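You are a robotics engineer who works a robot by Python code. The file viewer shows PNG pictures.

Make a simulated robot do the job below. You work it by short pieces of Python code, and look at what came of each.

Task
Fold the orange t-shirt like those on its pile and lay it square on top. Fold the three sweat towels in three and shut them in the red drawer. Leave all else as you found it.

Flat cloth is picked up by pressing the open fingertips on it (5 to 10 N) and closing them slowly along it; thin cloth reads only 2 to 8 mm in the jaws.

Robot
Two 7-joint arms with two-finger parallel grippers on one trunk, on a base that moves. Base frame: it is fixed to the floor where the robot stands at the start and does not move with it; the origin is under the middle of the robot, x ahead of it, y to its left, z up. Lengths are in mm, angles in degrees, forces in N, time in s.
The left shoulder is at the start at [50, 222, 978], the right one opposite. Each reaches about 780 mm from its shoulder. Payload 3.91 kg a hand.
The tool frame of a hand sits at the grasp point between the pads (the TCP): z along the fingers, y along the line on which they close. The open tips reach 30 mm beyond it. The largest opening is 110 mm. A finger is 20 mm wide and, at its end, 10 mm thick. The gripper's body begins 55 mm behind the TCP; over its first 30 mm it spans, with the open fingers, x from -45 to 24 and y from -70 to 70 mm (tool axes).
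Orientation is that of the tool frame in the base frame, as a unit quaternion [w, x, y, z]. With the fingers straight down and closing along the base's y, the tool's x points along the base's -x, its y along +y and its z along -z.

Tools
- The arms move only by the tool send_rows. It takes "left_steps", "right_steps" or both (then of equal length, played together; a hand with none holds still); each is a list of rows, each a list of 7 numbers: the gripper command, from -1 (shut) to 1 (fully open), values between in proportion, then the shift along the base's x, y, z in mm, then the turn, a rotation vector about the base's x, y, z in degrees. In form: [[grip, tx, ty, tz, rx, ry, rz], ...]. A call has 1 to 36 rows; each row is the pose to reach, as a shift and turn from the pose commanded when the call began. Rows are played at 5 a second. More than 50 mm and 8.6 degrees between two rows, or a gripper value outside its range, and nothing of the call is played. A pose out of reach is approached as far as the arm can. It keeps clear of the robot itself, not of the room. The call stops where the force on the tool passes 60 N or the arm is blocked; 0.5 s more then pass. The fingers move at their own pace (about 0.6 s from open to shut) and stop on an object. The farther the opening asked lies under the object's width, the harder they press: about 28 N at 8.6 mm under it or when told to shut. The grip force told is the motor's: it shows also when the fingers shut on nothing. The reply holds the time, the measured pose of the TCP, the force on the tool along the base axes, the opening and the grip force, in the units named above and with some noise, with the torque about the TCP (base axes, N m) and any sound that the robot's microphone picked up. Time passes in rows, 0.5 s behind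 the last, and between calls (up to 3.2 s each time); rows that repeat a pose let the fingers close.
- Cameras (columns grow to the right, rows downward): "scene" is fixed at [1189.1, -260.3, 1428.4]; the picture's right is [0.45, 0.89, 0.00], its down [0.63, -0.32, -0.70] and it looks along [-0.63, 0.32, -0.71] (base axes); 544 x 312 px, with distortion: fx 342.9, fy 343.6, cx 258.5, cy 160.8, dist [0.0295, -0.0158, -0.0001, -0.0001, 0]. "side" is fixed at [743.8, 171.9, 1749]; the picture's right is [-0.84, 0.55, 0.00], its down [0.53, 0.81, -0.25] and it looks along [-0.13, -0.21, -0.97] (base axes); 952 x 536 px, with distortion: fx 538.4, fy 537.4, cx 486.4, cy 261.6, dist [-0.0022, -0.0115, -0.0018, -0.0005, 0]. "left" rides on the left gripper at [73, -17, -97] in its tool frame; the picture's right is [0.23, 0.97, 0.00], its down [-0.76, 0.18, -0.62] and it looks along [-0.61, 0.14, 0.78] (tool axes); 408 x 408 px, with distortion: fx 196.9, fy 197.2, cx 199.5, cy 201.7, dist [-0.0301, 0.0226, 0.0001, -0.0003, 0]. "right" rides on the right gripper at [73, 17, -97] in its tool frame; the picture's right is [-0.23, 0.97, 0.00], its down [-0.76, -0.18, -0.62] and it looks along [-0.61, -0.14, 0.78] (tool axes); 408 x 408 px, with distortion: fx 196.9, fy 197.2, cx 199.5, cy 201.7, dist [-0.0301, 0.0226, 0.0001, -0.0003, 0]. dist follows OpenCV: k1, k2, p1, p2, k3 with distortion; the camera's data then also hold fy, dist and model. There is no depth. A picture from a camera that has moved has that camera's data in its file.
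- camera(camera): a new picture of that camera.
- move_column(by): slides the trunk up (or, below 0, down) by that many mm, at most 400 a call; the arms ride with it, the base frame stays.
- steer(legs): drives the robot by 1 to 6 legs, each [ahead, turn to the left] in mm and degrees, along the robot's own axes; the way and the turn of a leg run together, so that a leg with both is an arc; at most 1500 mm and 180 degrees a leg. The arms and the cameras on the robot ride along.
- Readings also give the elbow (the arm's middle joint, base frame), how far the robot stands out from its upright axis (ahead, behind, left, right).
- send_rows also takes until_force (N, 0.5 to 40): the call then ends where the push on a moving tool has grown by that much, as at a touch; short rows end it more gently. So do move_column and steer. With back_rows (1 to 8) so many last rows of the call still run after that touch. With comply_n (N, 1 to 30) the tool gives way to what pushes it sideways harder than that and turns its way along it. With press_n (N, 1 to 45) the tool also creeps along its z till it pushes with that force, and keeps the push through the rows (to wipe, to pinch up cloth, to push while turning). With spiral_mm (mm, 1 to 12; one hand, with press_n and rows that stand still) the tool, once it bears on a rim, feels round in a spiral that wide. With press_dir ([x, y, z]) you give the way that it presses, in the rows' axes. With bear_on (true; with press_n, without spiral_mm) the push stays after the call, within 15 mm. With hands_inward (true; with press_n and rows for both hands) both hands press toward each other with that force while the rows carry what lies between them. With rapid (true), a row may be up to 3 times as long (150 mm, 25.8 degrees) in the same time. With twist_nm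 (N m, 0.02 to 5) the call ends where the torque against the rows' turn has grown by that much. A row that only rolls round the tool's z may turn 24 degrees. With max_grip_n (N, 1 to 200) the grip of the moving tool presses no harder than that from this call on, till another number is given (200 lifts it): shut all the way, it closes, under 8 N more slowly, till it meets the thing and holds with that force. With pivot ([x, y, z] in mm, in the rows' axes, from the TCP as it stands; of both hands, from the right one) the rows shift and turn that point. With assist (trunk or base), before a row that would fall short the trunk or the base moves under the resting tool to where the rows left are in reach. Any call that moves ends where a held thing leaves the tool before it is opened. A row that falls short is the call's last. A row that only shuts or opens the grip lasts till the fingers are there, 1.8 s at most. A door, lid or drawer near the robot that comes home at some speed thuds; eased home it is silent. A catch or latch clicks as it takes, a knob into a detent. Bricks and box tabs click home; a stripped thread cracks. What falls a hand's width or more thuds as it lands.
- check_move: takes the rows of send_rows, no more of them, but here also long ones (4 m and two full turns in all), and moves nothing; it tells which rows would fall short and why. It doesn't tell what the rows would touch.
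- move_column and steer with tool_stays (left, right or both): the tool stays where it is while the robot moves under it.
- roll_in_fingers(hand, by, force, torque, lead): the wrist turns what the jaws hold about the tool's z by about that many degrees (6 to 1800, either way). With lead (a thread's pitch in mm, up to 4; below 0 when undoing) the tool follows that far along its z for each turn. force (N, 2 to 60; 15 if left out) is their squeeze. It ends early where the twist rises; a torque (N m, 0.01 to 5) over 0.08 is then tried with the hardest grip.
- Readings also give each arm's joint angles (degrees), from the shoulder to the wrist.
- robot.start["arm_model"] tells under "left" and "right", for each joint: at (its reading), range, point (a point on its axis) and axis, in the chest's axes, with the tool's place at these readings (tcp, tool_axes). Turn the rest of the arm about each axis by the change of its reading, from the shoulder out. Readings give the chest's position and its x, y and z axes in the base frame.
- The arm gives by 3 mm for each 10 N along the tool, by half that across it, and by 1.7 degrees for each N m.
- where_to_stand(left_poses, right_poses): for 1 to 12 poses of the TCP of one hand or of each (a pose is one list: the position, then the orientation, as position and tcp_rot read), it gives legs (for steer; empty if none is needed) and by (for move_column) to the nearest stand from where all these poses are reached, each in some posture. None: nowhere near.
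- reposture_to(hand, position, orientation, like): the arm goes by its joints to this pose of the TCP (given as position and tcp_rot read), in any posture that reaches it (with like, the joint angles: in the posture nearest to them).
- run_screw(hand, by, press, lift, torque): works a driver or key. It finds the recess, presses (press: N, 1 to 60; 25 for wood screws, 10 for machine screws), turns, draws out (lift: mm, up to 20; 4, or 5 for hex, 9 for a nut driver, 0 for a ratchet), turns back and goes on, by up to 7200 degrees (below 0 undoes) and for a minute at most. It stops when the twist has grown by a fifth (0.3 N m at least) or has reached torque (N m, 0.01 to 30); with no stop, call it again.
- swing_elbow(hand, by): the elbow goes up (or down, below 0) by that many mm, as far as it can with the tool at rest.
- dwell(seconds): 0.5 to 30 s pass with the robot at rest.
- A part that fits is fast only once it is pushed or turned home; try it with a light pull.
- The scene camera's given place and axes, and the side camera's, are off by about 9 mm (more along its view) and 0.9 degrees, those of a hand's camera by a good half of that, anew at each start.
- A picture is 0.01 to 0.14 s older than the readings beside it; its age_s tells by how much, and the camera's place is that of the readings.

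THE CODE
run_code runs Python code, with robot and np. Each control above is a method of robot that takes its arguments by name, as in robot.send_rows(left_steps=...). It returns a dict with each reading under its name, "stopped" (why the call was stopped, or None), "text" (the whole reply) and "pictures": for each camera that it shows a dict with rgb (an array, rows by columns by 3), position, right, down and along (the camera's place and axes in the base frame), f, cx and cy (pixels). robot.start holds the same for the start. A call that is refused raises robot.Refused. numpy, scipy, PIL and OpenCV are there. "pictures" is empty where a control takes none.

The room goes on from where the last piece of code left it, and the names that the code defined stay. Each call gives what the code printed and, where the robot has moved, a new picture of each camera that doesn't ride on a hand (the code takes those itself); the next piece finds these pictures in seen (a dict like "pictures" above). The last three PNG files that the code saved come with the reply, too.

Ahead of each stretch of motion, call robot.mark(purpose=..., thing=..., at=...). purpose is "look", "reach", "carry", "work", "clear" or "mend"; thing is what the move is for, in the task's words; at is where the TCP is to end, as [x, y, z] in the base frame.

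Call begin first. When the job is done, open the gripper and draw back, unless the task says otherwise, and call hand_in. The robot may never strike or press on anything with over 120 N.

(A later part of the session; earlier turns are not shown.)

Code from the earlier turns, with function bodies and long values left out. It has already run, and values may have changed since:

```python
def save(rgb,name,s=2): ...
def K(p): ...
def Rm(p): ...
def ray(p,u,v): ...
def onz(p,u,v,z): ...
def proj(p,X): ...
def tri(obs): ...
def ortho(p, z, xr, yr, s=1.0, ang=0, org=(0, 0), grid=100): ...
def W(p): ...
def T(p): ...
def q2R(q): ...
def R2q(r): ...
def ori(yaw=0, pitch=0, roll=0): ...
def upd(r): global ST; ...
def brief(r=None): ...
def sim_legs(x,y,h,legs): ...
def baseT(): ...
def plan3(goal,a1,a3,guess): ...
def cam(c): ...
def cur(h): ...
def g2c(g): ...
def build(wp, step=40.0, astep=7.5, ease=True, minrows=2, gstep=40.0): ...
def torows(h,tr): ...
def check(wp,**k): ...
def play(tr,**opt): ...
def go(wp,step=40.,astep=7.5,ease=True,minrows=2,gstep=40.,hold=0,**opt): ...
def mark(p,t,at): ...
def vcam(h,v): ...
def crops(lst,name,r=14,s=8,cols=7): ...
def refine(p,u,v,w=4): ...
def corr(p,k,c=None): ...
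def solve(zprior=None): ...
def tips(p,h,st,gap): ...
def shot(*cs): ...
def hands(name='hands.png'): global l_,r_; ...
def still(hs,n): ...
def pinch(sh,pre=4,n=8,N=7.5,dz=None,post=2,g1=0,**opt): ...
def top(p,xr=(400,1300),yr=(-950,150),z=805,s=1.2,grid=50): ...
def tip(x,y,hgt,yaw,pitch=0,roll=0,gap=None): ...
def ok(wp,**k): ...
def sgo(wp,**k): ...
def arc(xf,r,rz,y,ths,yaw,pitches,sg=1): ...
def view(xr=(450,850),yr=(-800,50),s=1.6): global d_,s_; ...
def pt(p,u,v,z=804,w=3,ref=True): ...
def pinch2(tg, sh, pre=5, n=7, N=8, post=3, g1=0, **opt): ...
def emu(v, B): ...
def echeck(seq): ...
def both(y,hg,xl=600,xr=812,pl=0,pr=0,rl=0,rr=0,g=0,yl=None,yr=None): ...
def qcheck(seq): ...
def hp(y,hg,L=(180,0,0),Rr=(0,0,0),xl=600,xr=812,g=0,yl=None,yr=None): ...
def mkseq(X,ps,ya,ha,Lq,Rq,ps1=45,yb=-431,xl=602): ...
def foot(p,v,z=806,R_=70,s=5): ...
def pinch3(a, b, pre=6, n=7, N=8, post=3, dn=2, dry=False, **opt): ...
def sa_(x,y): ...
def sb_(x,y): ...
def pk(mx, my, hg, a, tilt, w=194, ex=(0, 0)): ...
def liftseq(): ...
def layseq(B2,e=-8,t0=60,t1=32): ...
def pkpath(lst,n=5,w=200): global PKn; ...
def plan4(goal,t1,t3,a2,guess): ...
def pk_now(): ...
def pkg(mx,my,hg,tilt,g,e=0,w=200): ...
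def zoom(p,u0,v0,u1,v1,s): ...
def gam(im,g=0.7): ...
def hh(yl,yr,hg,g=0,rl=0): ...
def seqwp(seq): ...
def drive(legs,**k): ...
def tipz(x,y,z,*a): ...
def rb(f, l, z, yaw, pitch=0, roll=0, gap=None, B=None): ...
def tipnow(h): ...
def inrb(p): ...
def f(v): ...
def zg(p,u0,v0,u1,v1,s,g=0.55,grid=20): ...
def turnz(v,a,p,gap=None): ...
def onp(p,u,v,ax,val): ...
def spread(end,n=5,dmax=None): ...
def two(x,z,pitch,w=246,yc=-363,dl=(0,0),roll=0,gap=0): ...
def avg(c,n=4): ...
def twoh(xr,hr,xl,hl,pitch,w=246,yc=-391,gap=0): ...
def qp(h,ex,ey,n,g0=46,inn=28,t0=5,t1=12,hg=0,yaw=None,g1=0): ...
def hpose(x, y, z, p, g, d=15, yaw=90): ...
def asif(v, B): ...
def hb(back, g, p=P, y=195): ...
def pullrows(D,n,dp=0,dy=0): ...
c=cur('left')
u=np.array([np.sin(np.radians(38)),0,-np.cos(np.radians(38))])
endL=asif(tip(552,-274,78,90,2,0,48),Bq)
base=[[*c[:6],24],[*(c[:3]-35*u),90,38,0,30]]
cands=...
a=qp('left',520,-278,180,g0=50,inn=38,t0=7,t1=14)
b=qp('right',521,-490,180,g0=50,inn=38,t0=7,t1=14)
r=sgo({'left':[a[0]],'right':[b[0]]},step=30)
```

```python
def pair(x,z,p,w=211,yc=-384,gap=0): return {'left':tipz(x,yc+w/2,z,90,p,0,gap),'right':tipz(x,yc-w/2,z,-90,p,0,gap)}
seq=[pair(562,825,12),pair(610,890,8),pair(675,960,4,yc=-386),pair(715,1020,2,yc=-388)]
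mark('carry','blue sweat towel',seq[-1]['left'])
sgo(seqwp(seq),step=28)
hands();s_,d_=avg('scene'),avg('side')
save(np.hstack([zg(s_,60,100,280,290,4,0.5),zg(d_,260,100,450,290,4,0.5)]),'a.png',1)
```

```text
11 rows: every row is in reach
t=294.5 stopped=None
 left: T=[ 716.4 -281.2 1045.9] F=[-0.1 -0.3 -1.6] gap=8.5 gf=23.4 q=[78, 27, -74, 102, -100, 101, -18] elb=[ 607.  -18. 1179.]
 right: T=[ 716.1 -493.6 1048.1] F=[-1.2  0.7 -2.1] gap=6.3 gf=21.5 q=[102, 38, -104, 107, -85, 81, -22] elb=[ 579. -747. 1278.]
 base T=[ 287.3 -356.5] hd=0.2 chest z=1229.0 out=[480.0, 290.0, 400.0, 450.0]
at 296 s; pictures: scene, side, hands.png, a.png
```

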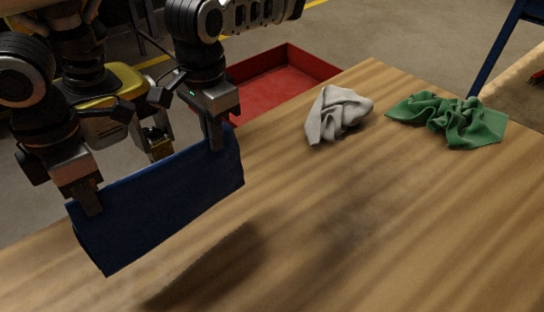

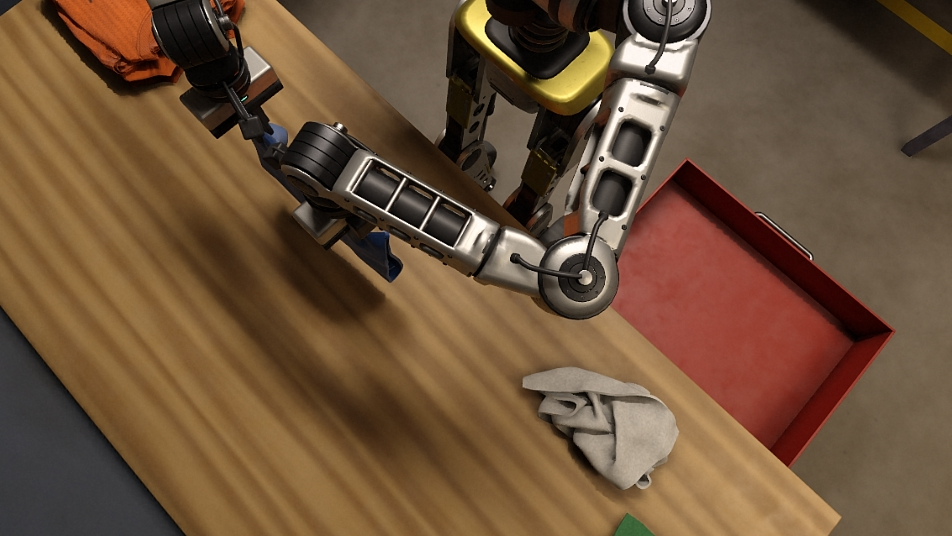

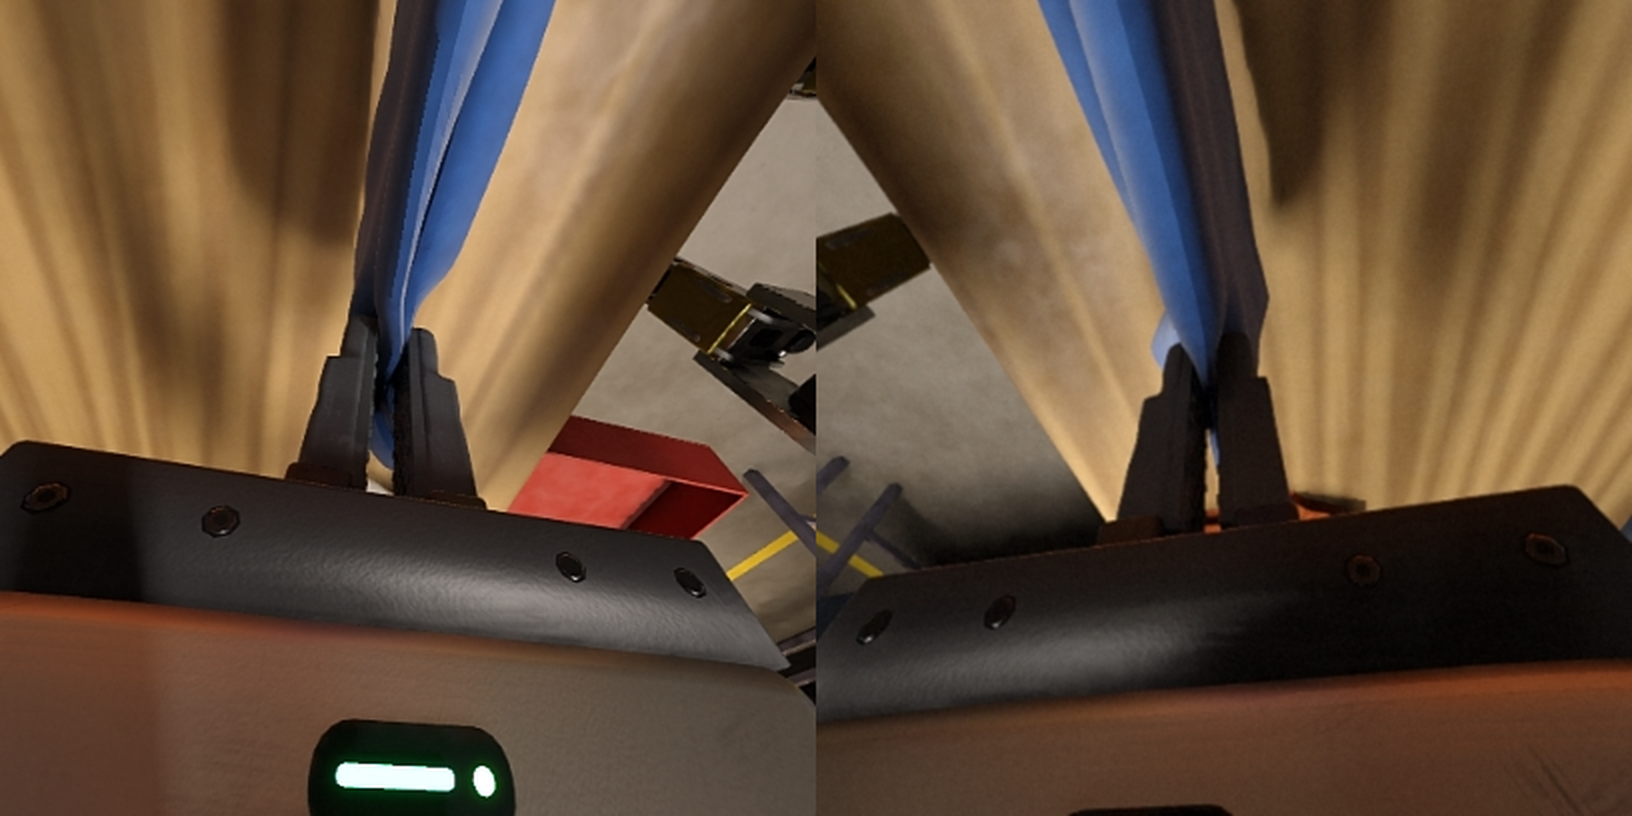

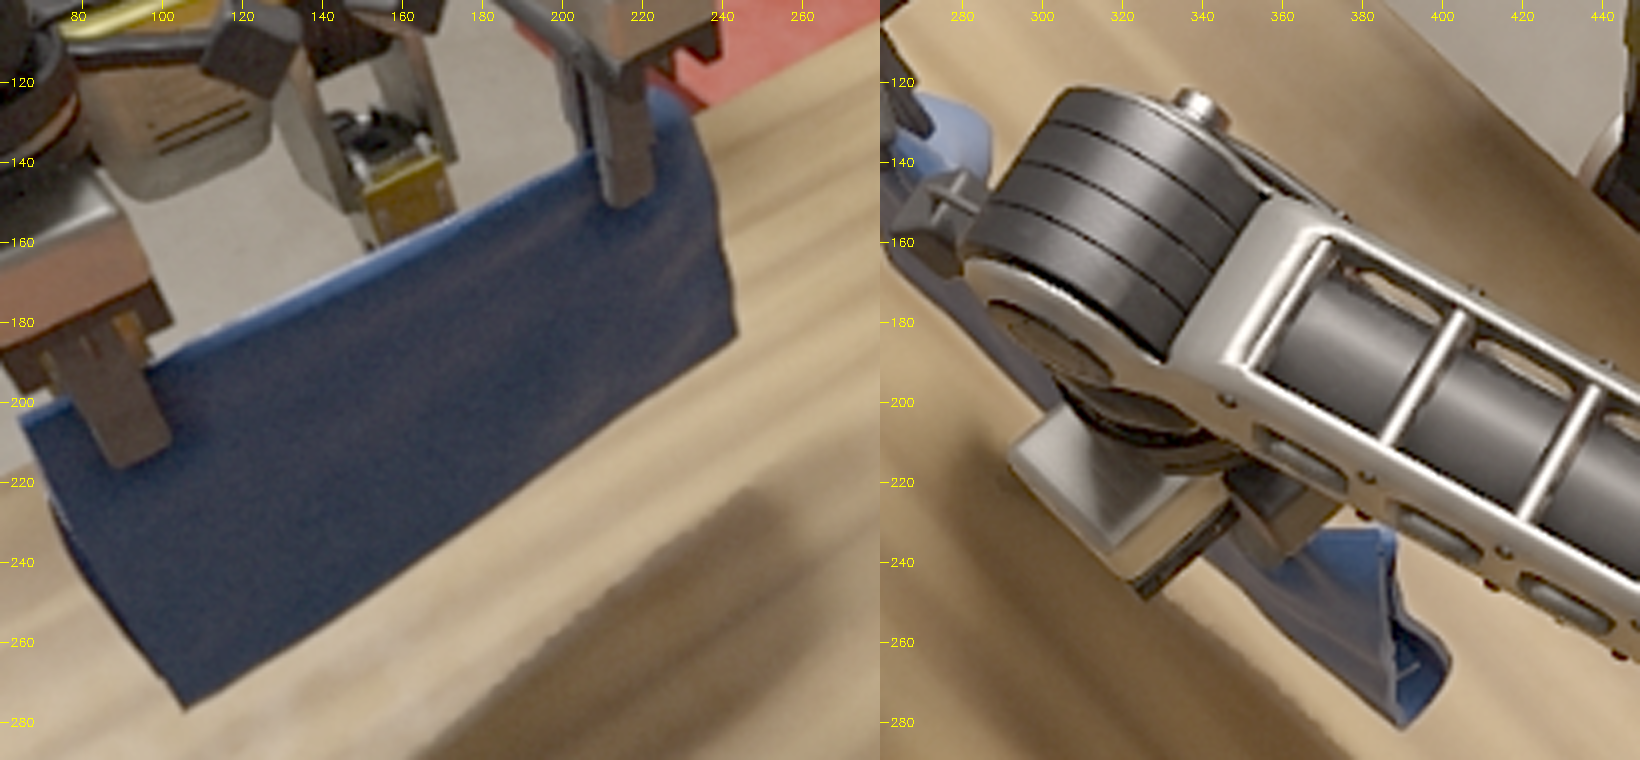

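```python
X,e=tri([(s_,243,183),(d_,390,281)]);print(T(X),e,tipnow('left'),tipnow('right'));print(onp(s_,106,277,0,T(X)[0]),onp(s_,65,204,0,713),onp(s_,230,124,0,713))
def dpair(y,z,p,xc=320,w=211,gap=0,a=0):
    # hands in the drawer, robot facing +y'; p>0: fingers point to +y'
    return {'left':tipz(xc-w/2,y,z,180,0,p,gap),'right':tipz(xc+w/2,y,z,0,0,p,gap)}
B9=(287,-357,90)
echeck([(B9,dpair(*v)) for v in [(75,1018,2),(225,880,8),(230,815,10),(150,745,15),(85,686,20),(80,686,20)]])
```

```text
[ 734.2 -232.8  895.6] [0.7, 0.7] [ 717.6 -281.1 1015.9] [ 717.4 -493.8 1018.1]
[ 734.2 -527.6  874.2] [ 713.  -521.8 1046.5] [ 713.  -241.2 1040.8]
every row is in reach
at 296 s; pictures: scene, side
```

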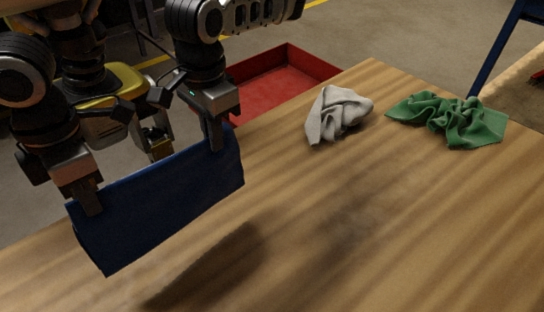

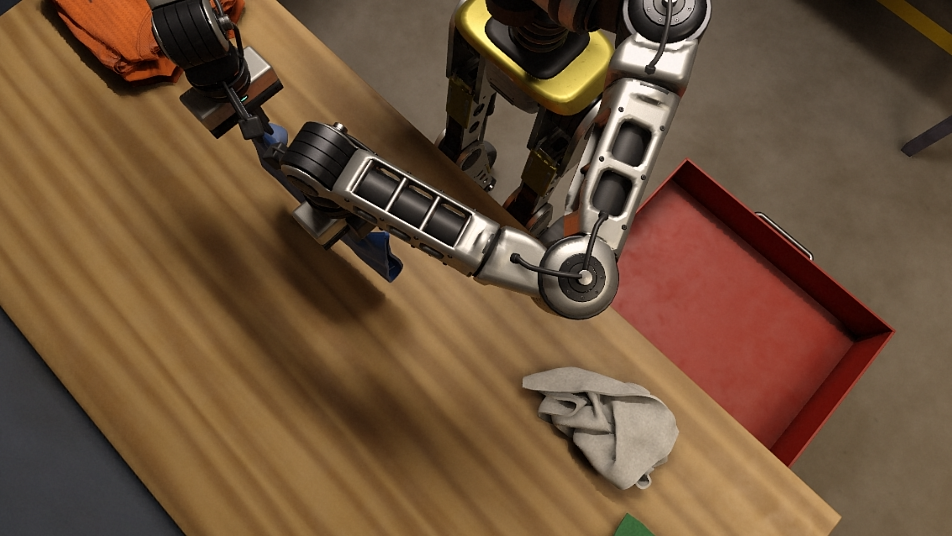

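```python
mark('carry','blue sweat towel',dpair(75,686,20)['left'])
r=drive([[-24,90-baseT()[2]]]);print(r['text'][-200:])
def dview(z=670):
    global d_,s_
    hands();d_,s_=avg('side',2),avg('scene',2)
    save(np.vstack([gam(top(d_,xr=(110,530),yr=(-100,500),z=z,s=1.9),0.7),gam(top(s_,xr=(110,530),yr=(-100,500),z=z,s=1.9),0.7)]),'a.png',1)
dview()
```

```text
t=300.6 stopped=None
 left: T=[ 199.    56.6 1044.6] F=[ 0.2 -0.3 -0.7] gap=8.6 gf=23.7 q=[78, 27, -75, 102, -100, 101, -17] elb=[ -66.  -51. 1178.]
 right: T=[ 411.8   54.6 1047.2] F=[-0.3 -0.2 -0.5] gap=6.0 gf=20.6 q=[102, 38, -104, 107, -84, 81, -22] elb=[ 664.  -85. 1277.]
 base T=[ 273.1 -375.1] hd=89.3 chest z=1229.0 out=[480.0, 290.0, 400.0, 450.0]
7.1, 101.8]
stands out: [480.0, 290.0, 400.0, 450.0]
chest position: [346.0, -305.6, 1229.0]
chest axes: [[-0.2066, 0.9784, -0.0001], [-0.9784, -0.2066, 0.0002], [0.0001, 0.0001, 1.0]]
stops so far: 1
at 301 s; pictures: scene, side, hands.png, a.png
```

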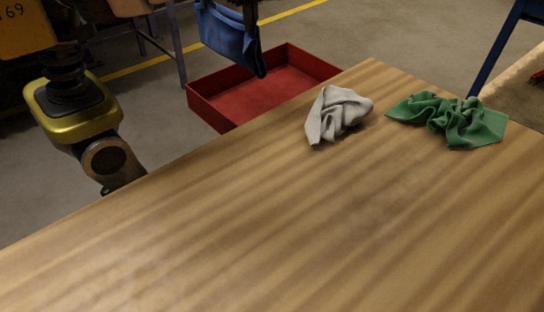

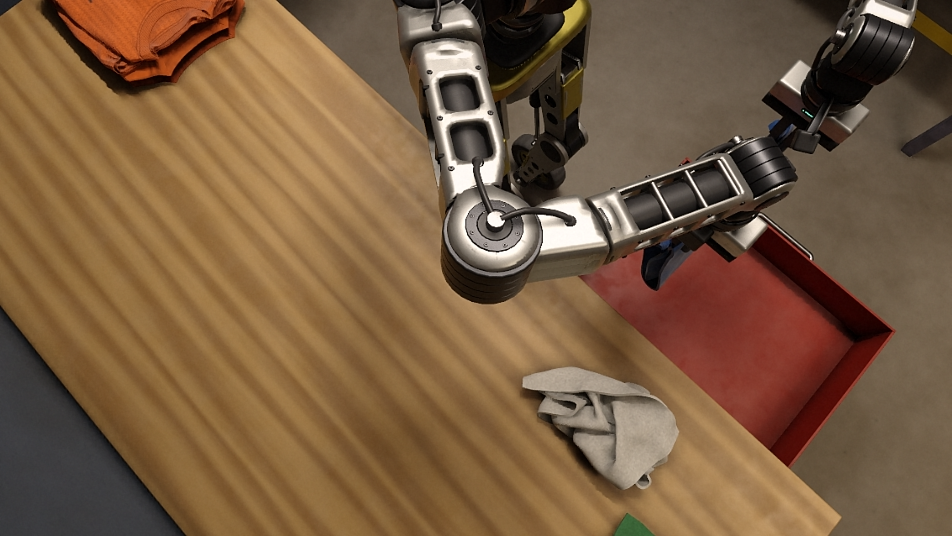

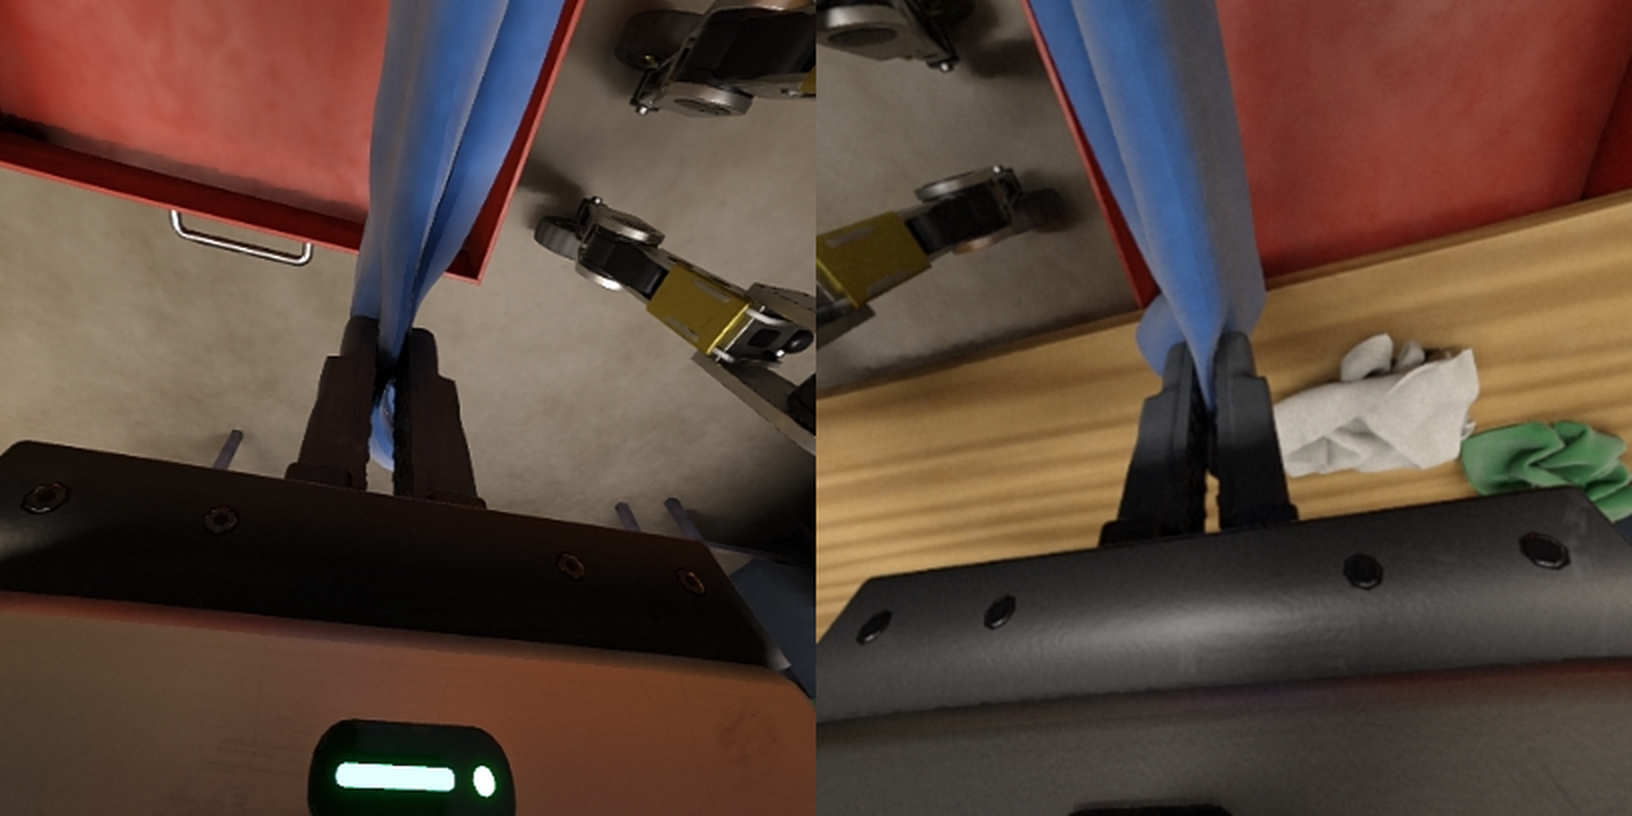

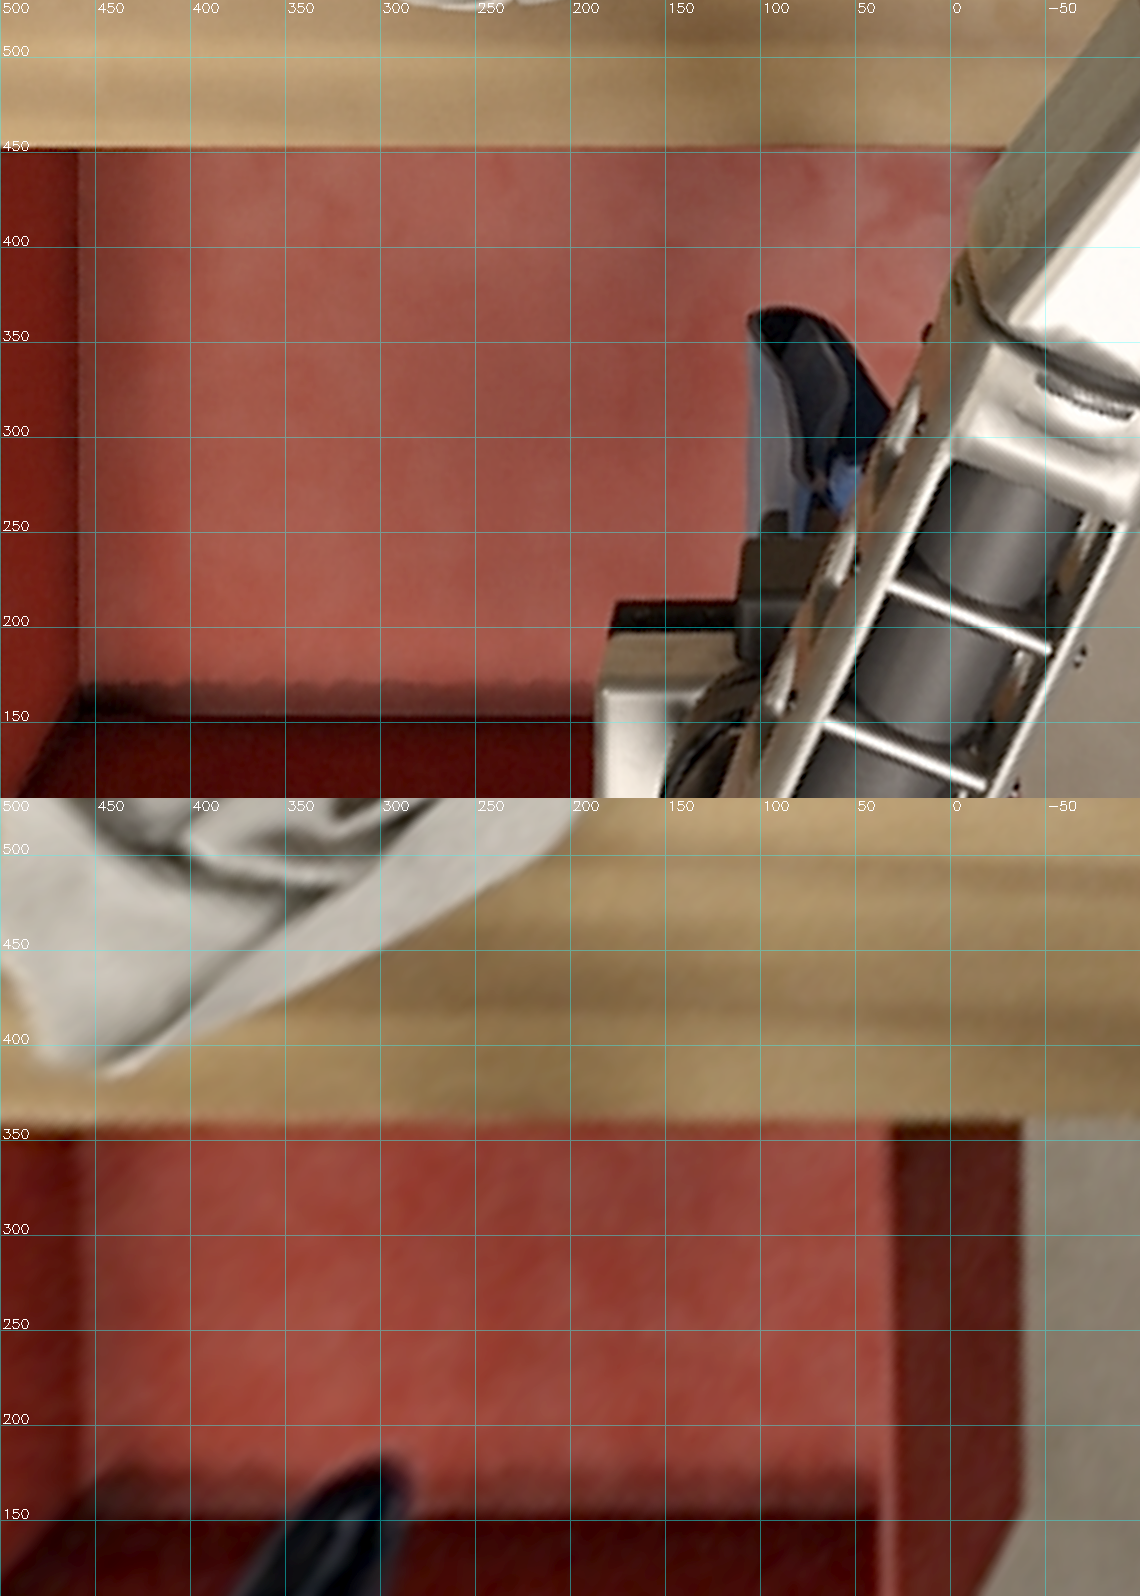

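```python
seq=[dpair(*v,xc=325) for v in [(150,945,4),(222,870,8),(228,820,10),(200,785,12),(145,738,14),(102,703,15),(88,688,15)]]
mark('carry','blue sweat towel',seq[-1]['left'])
r=sgo(seqwp(seq),step=26)
dview()
```

```text
20 rows: every row is in reach
t=305.3 stopped=None
 left: T=[219.8  79.8 717. ] F=[ 0.1 -0.6 -0.1] gap=8.6 gf=24.0 q=[51, 14, -96, 67, -138, 57, -18] elb=[   2.  -95. 1042.]
 right: T=[430.2  79.9 717.3] F=[-1.  -0.9  0.8] gap=6.0 gf=20.2 q=[65, 25, -120, 75, -128, 42, -12] elb=[ 606.  -80. 1101.]
 base T=[ 273.1 -375.1] hd=89.3 chest z=1229.3 out=[490.0, 290.0, 340.0, 400.0]
at 305 s; pictures: scene, side, hands.png, a.png
```

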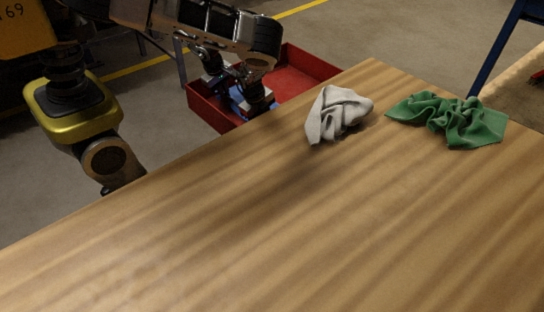

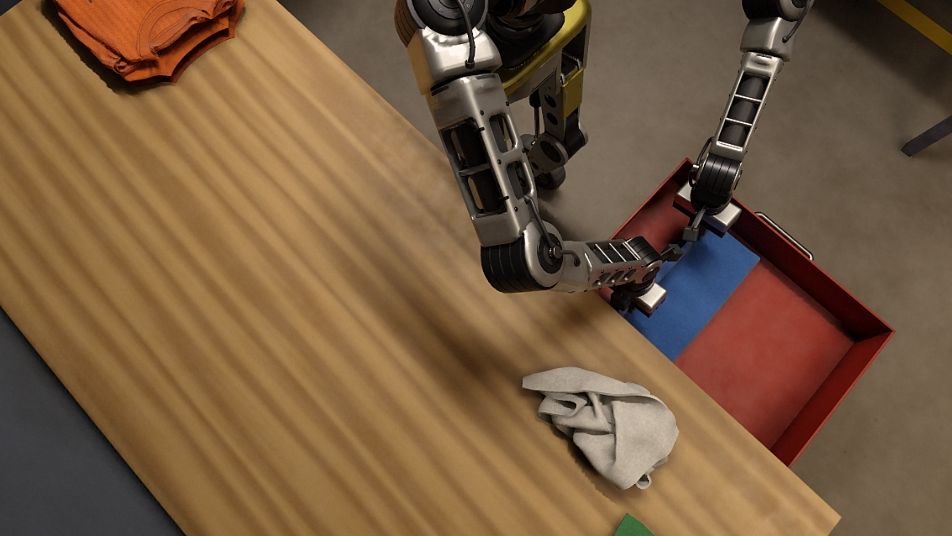

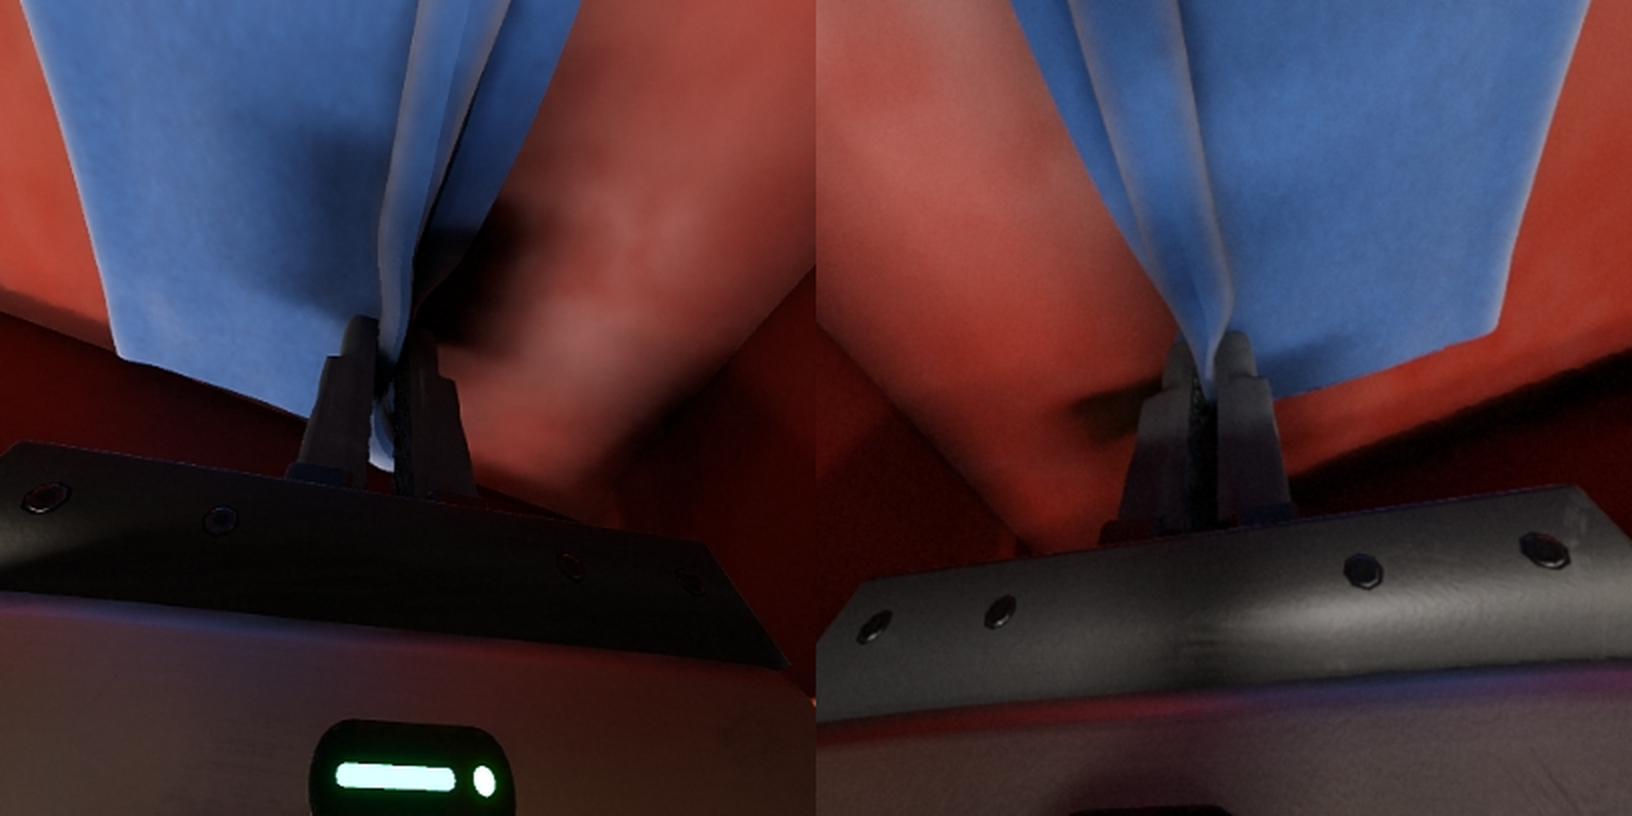

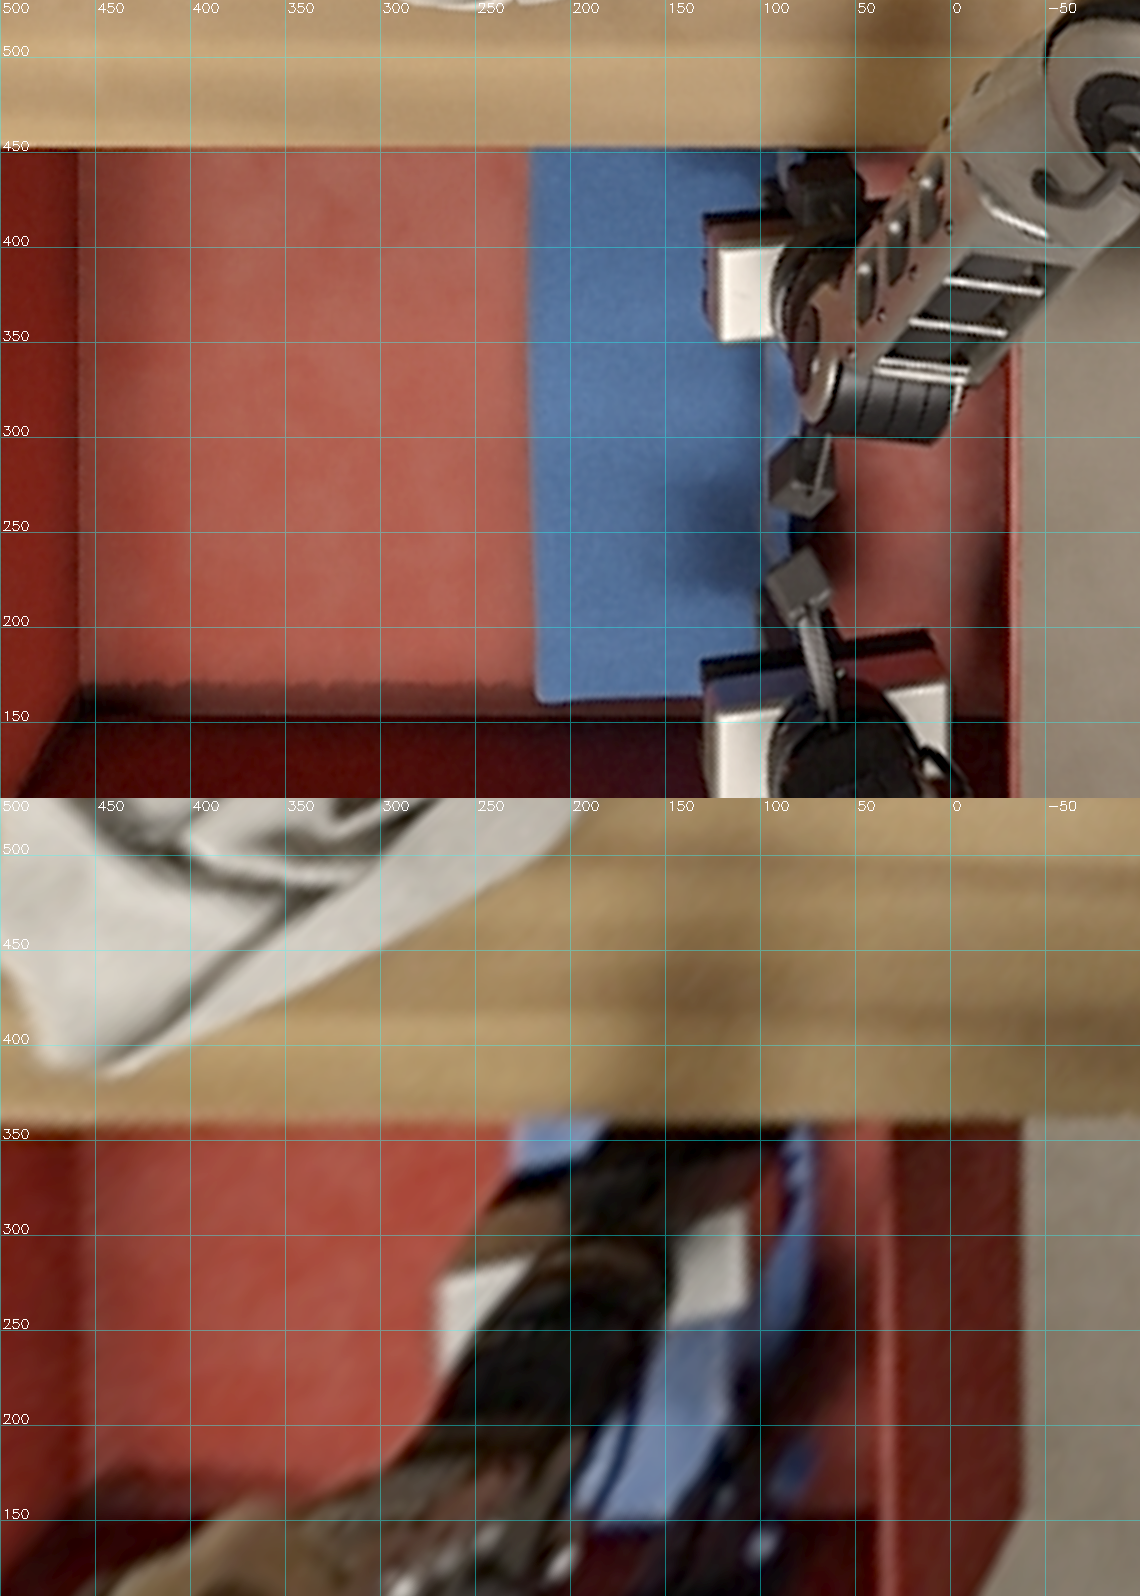

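```python
seq=[dpair(86,692,13,xc=325,gap=24),dpair(80,700,8,xc=325,gap=48),dpair(72,740,5,xc=325,gap=48)]
mark('clear','blue sweat towel',dpair(20,930,0)['left'])
r=sgo(seqwp(seq),step=22,gstep=16)
hands('h0.png')
r=sgo(seqwp([dpair(60,830,2,xc=320,gap=48),dpair(10,930,0,xc=300,w=240,gap=48)]),step=45)
dview()
```

```text
6 rows: every row is in reach
t=307.0 stopped=None
 left: T=[219.   69.5 770.4] F=[ 0.1  1.1 -1.6] gap=48.3 gf=0.1 q=[56, 17, -93, 74, -124, 68, -24] elb=[ -15.  -80. 1066.]
 right: T=[431.   69.6 770.1] F=[-0.  -0.6 -1.1] gap=47.6 gf=0.1 q=[72, 28, -118, 82, -110, 51, -25] elb=[ 622.  -72. 1136.]
 base T=[ 273.1 -375.1] hd=89.3 chest z=1229.2 out=[500.0, 290.0, 350.0, 420.0]
6 rows: every row is in reach
t=308.7 stopped=None
 left: T=[179.9   9.7 959.8] F=[-1.3 -0.  -1.6] gap=48.3 gf=0.0 q=[69, 34, -81, 111, -107, 93, -14] elb=[ -96.  -77. 1139.]
 right: T=[419.6   9.7 959.8] F=[ 1.2 -1.1 -0.7] gap=47.6 gf=0.0 q=[95, 40, -112, 114, -94, 71, -17] elb=[ 675.  -89. 1242.]
 base T=[ 273.1 -375.1] hd=89.3 chest z=1228.5 out=[440.0, 290.0, 430.0, 470.0]
at 309 s; pictures: scene, side, h0.png, hands.png, a.png
```

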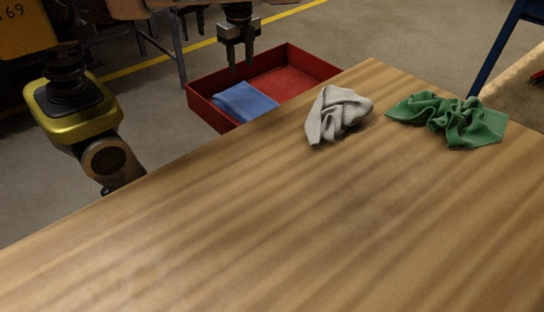

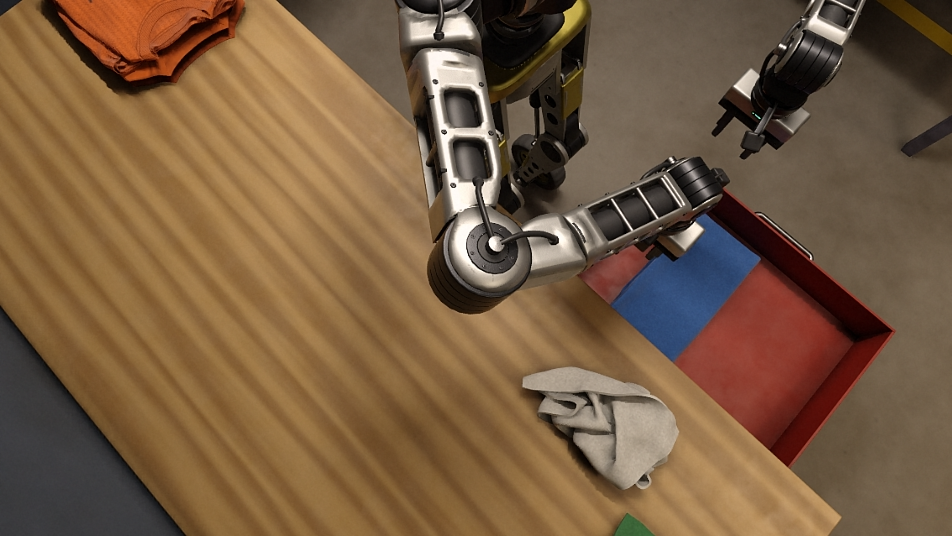

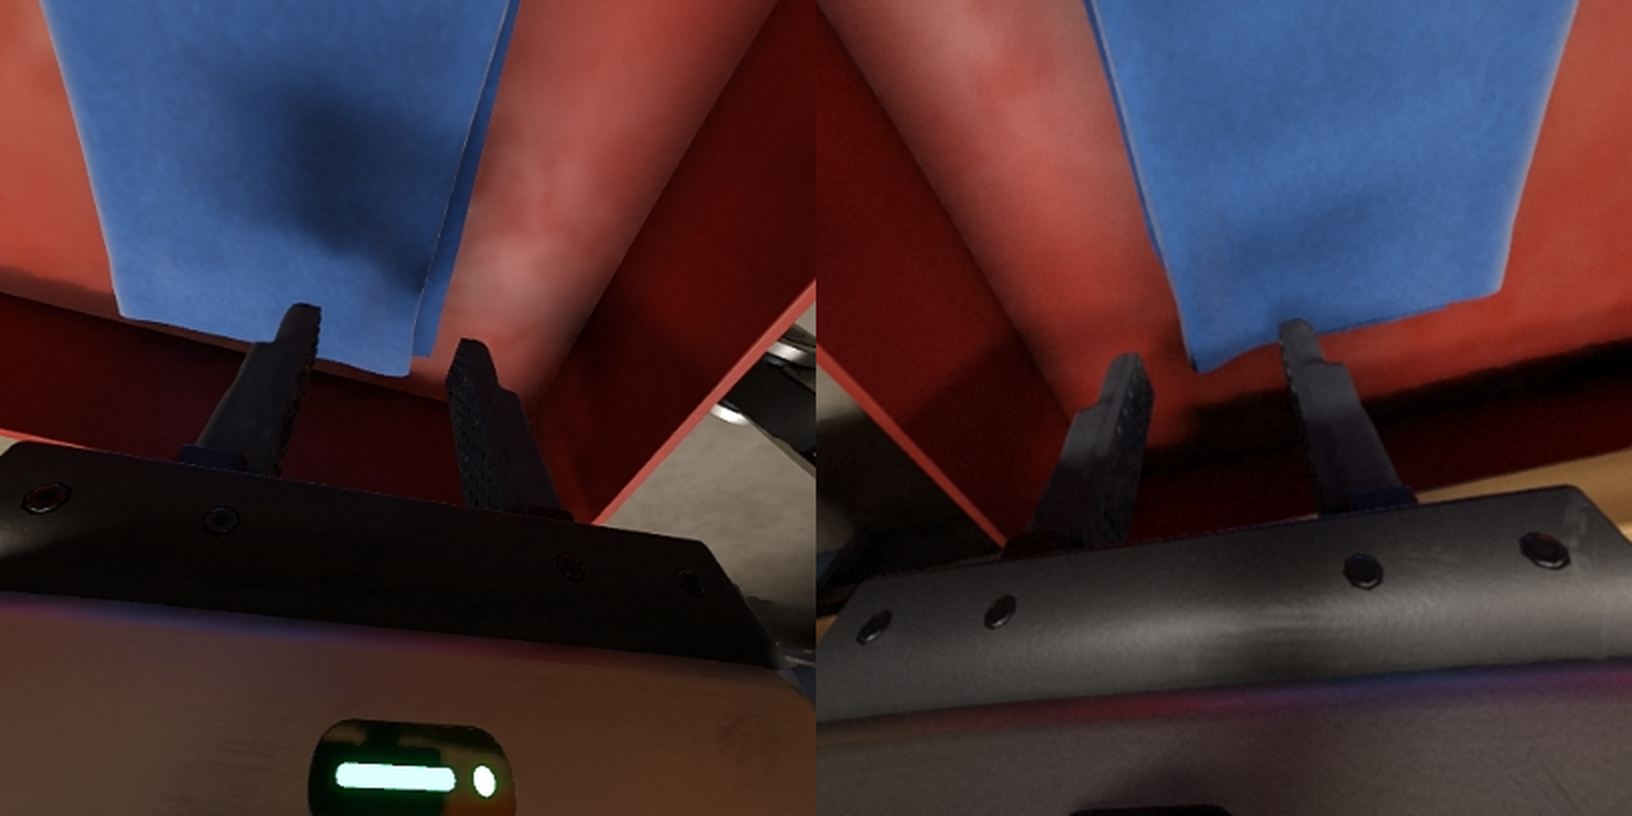

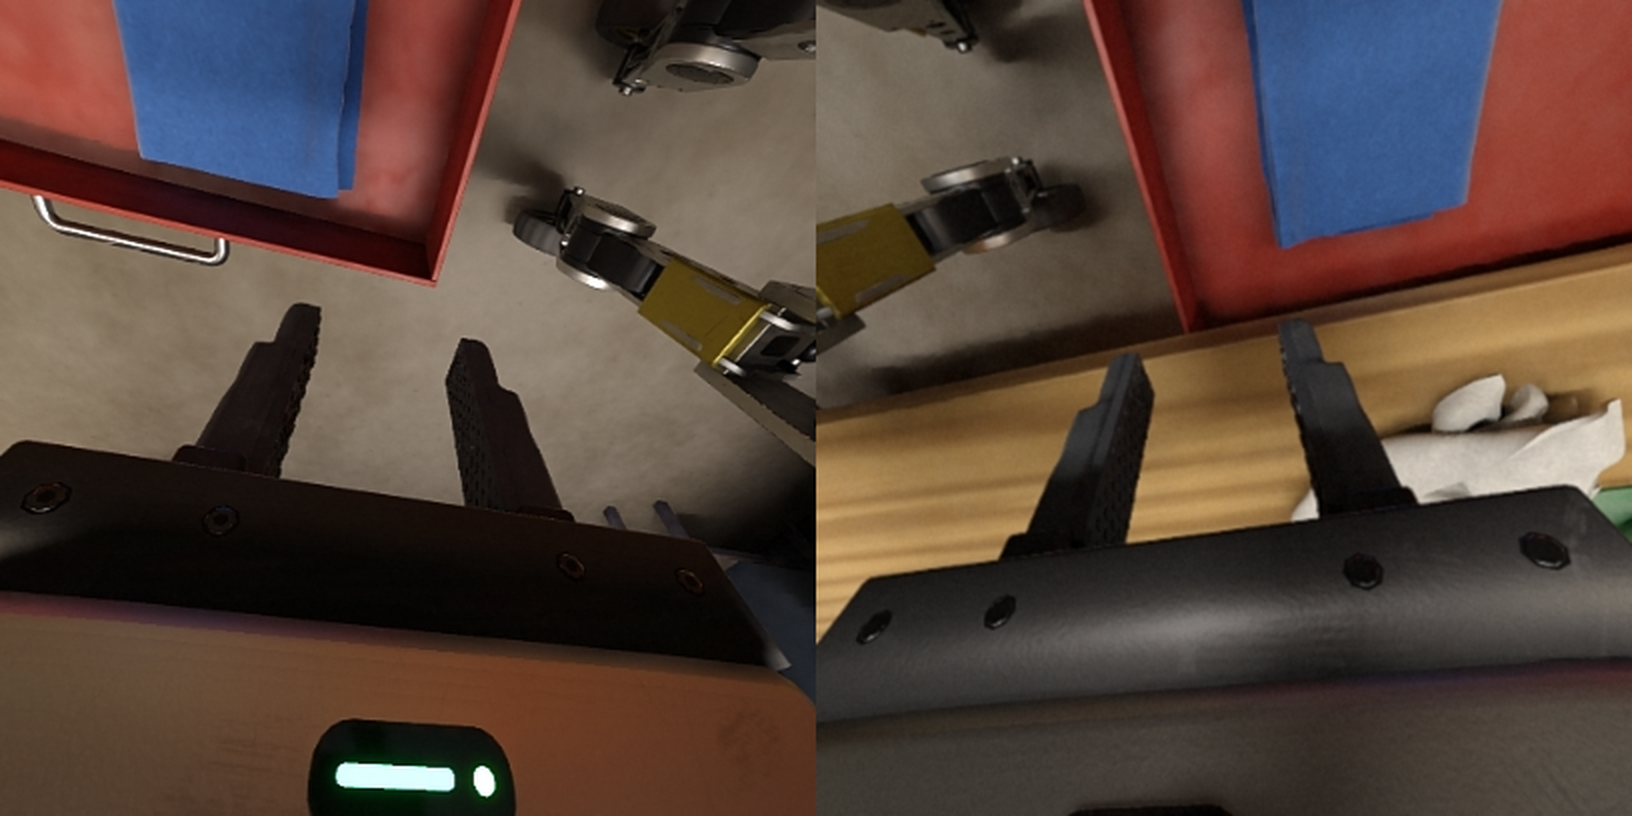

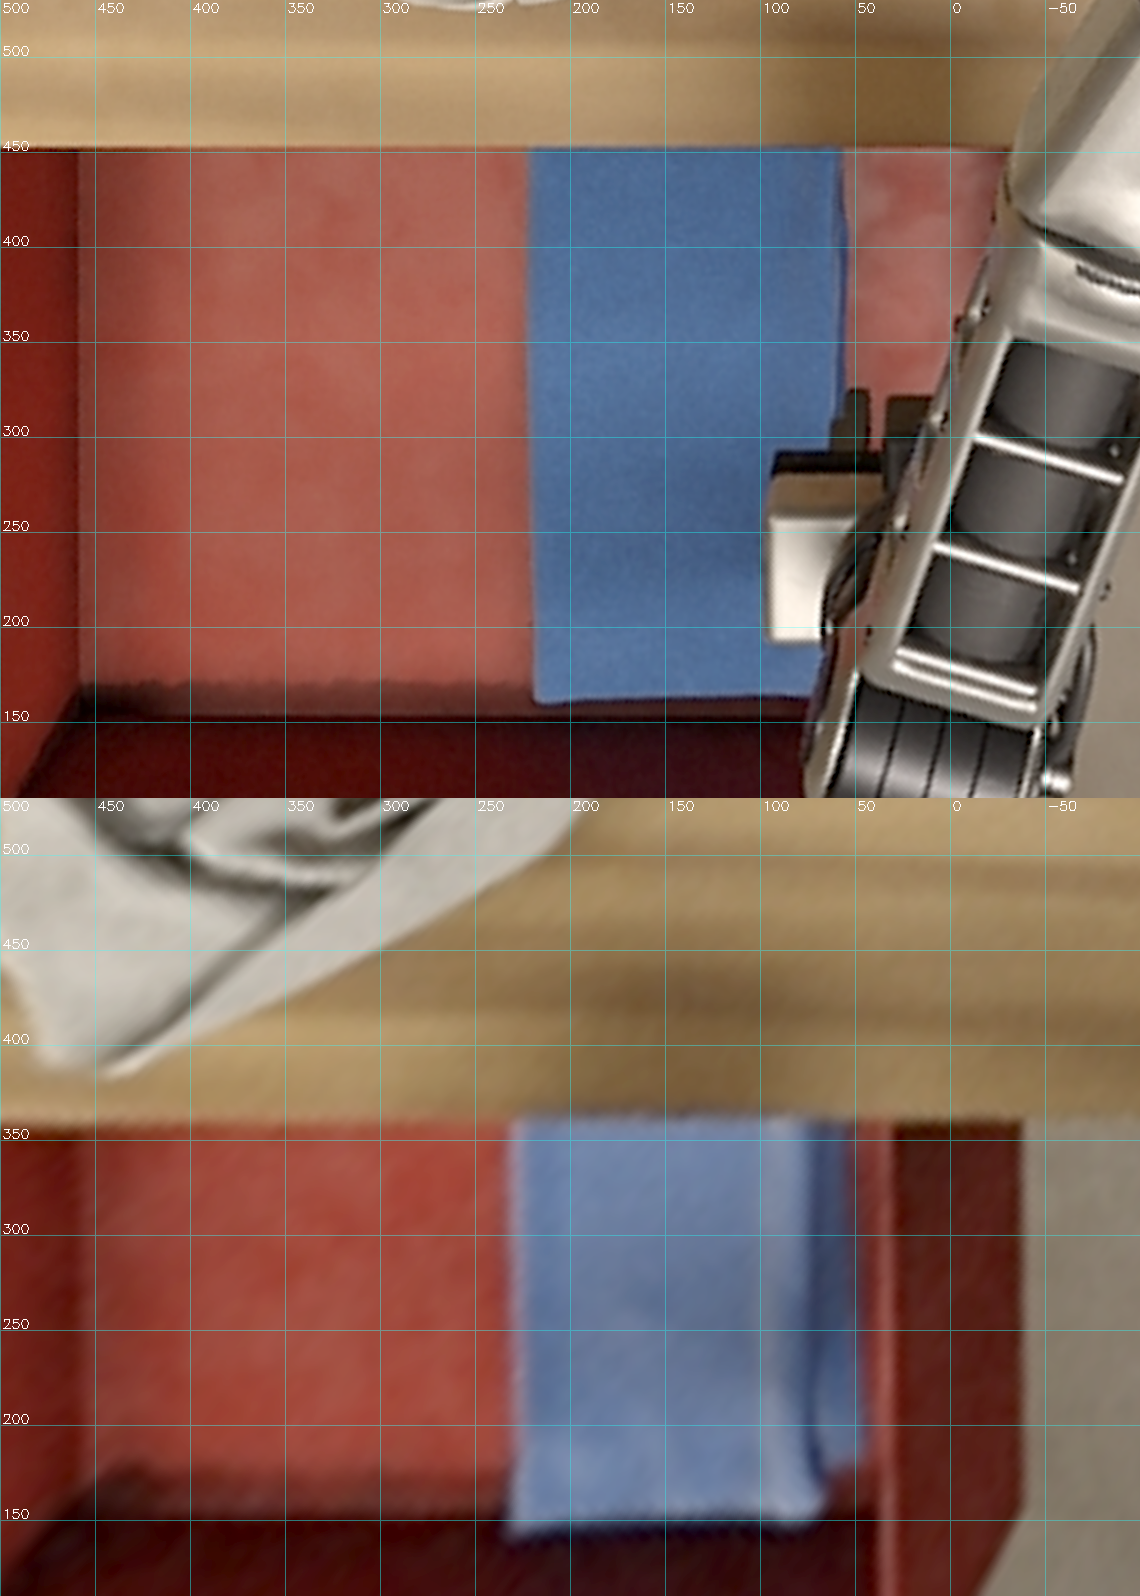

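```python
d_,s_,r_=avg('side',6),avg('scene',6),avg('right',4)
save(zg(d_,505,350,700,510,7,1.0,10),'a.png',1)
save(zg(s_,290,70,520,165,7,0.9,10),'b.png',1)
save(np.vstack([top(d_,xr=(520,780),yr=(-20,340),z=812,s=3,grid=20),top(s_,xr=(520,780),yr=(-20,340),z=812,s=3,grid=20)]),'c.png',1)
```

```text
at 309 s; pictures: a.png, b.png, c.png
```

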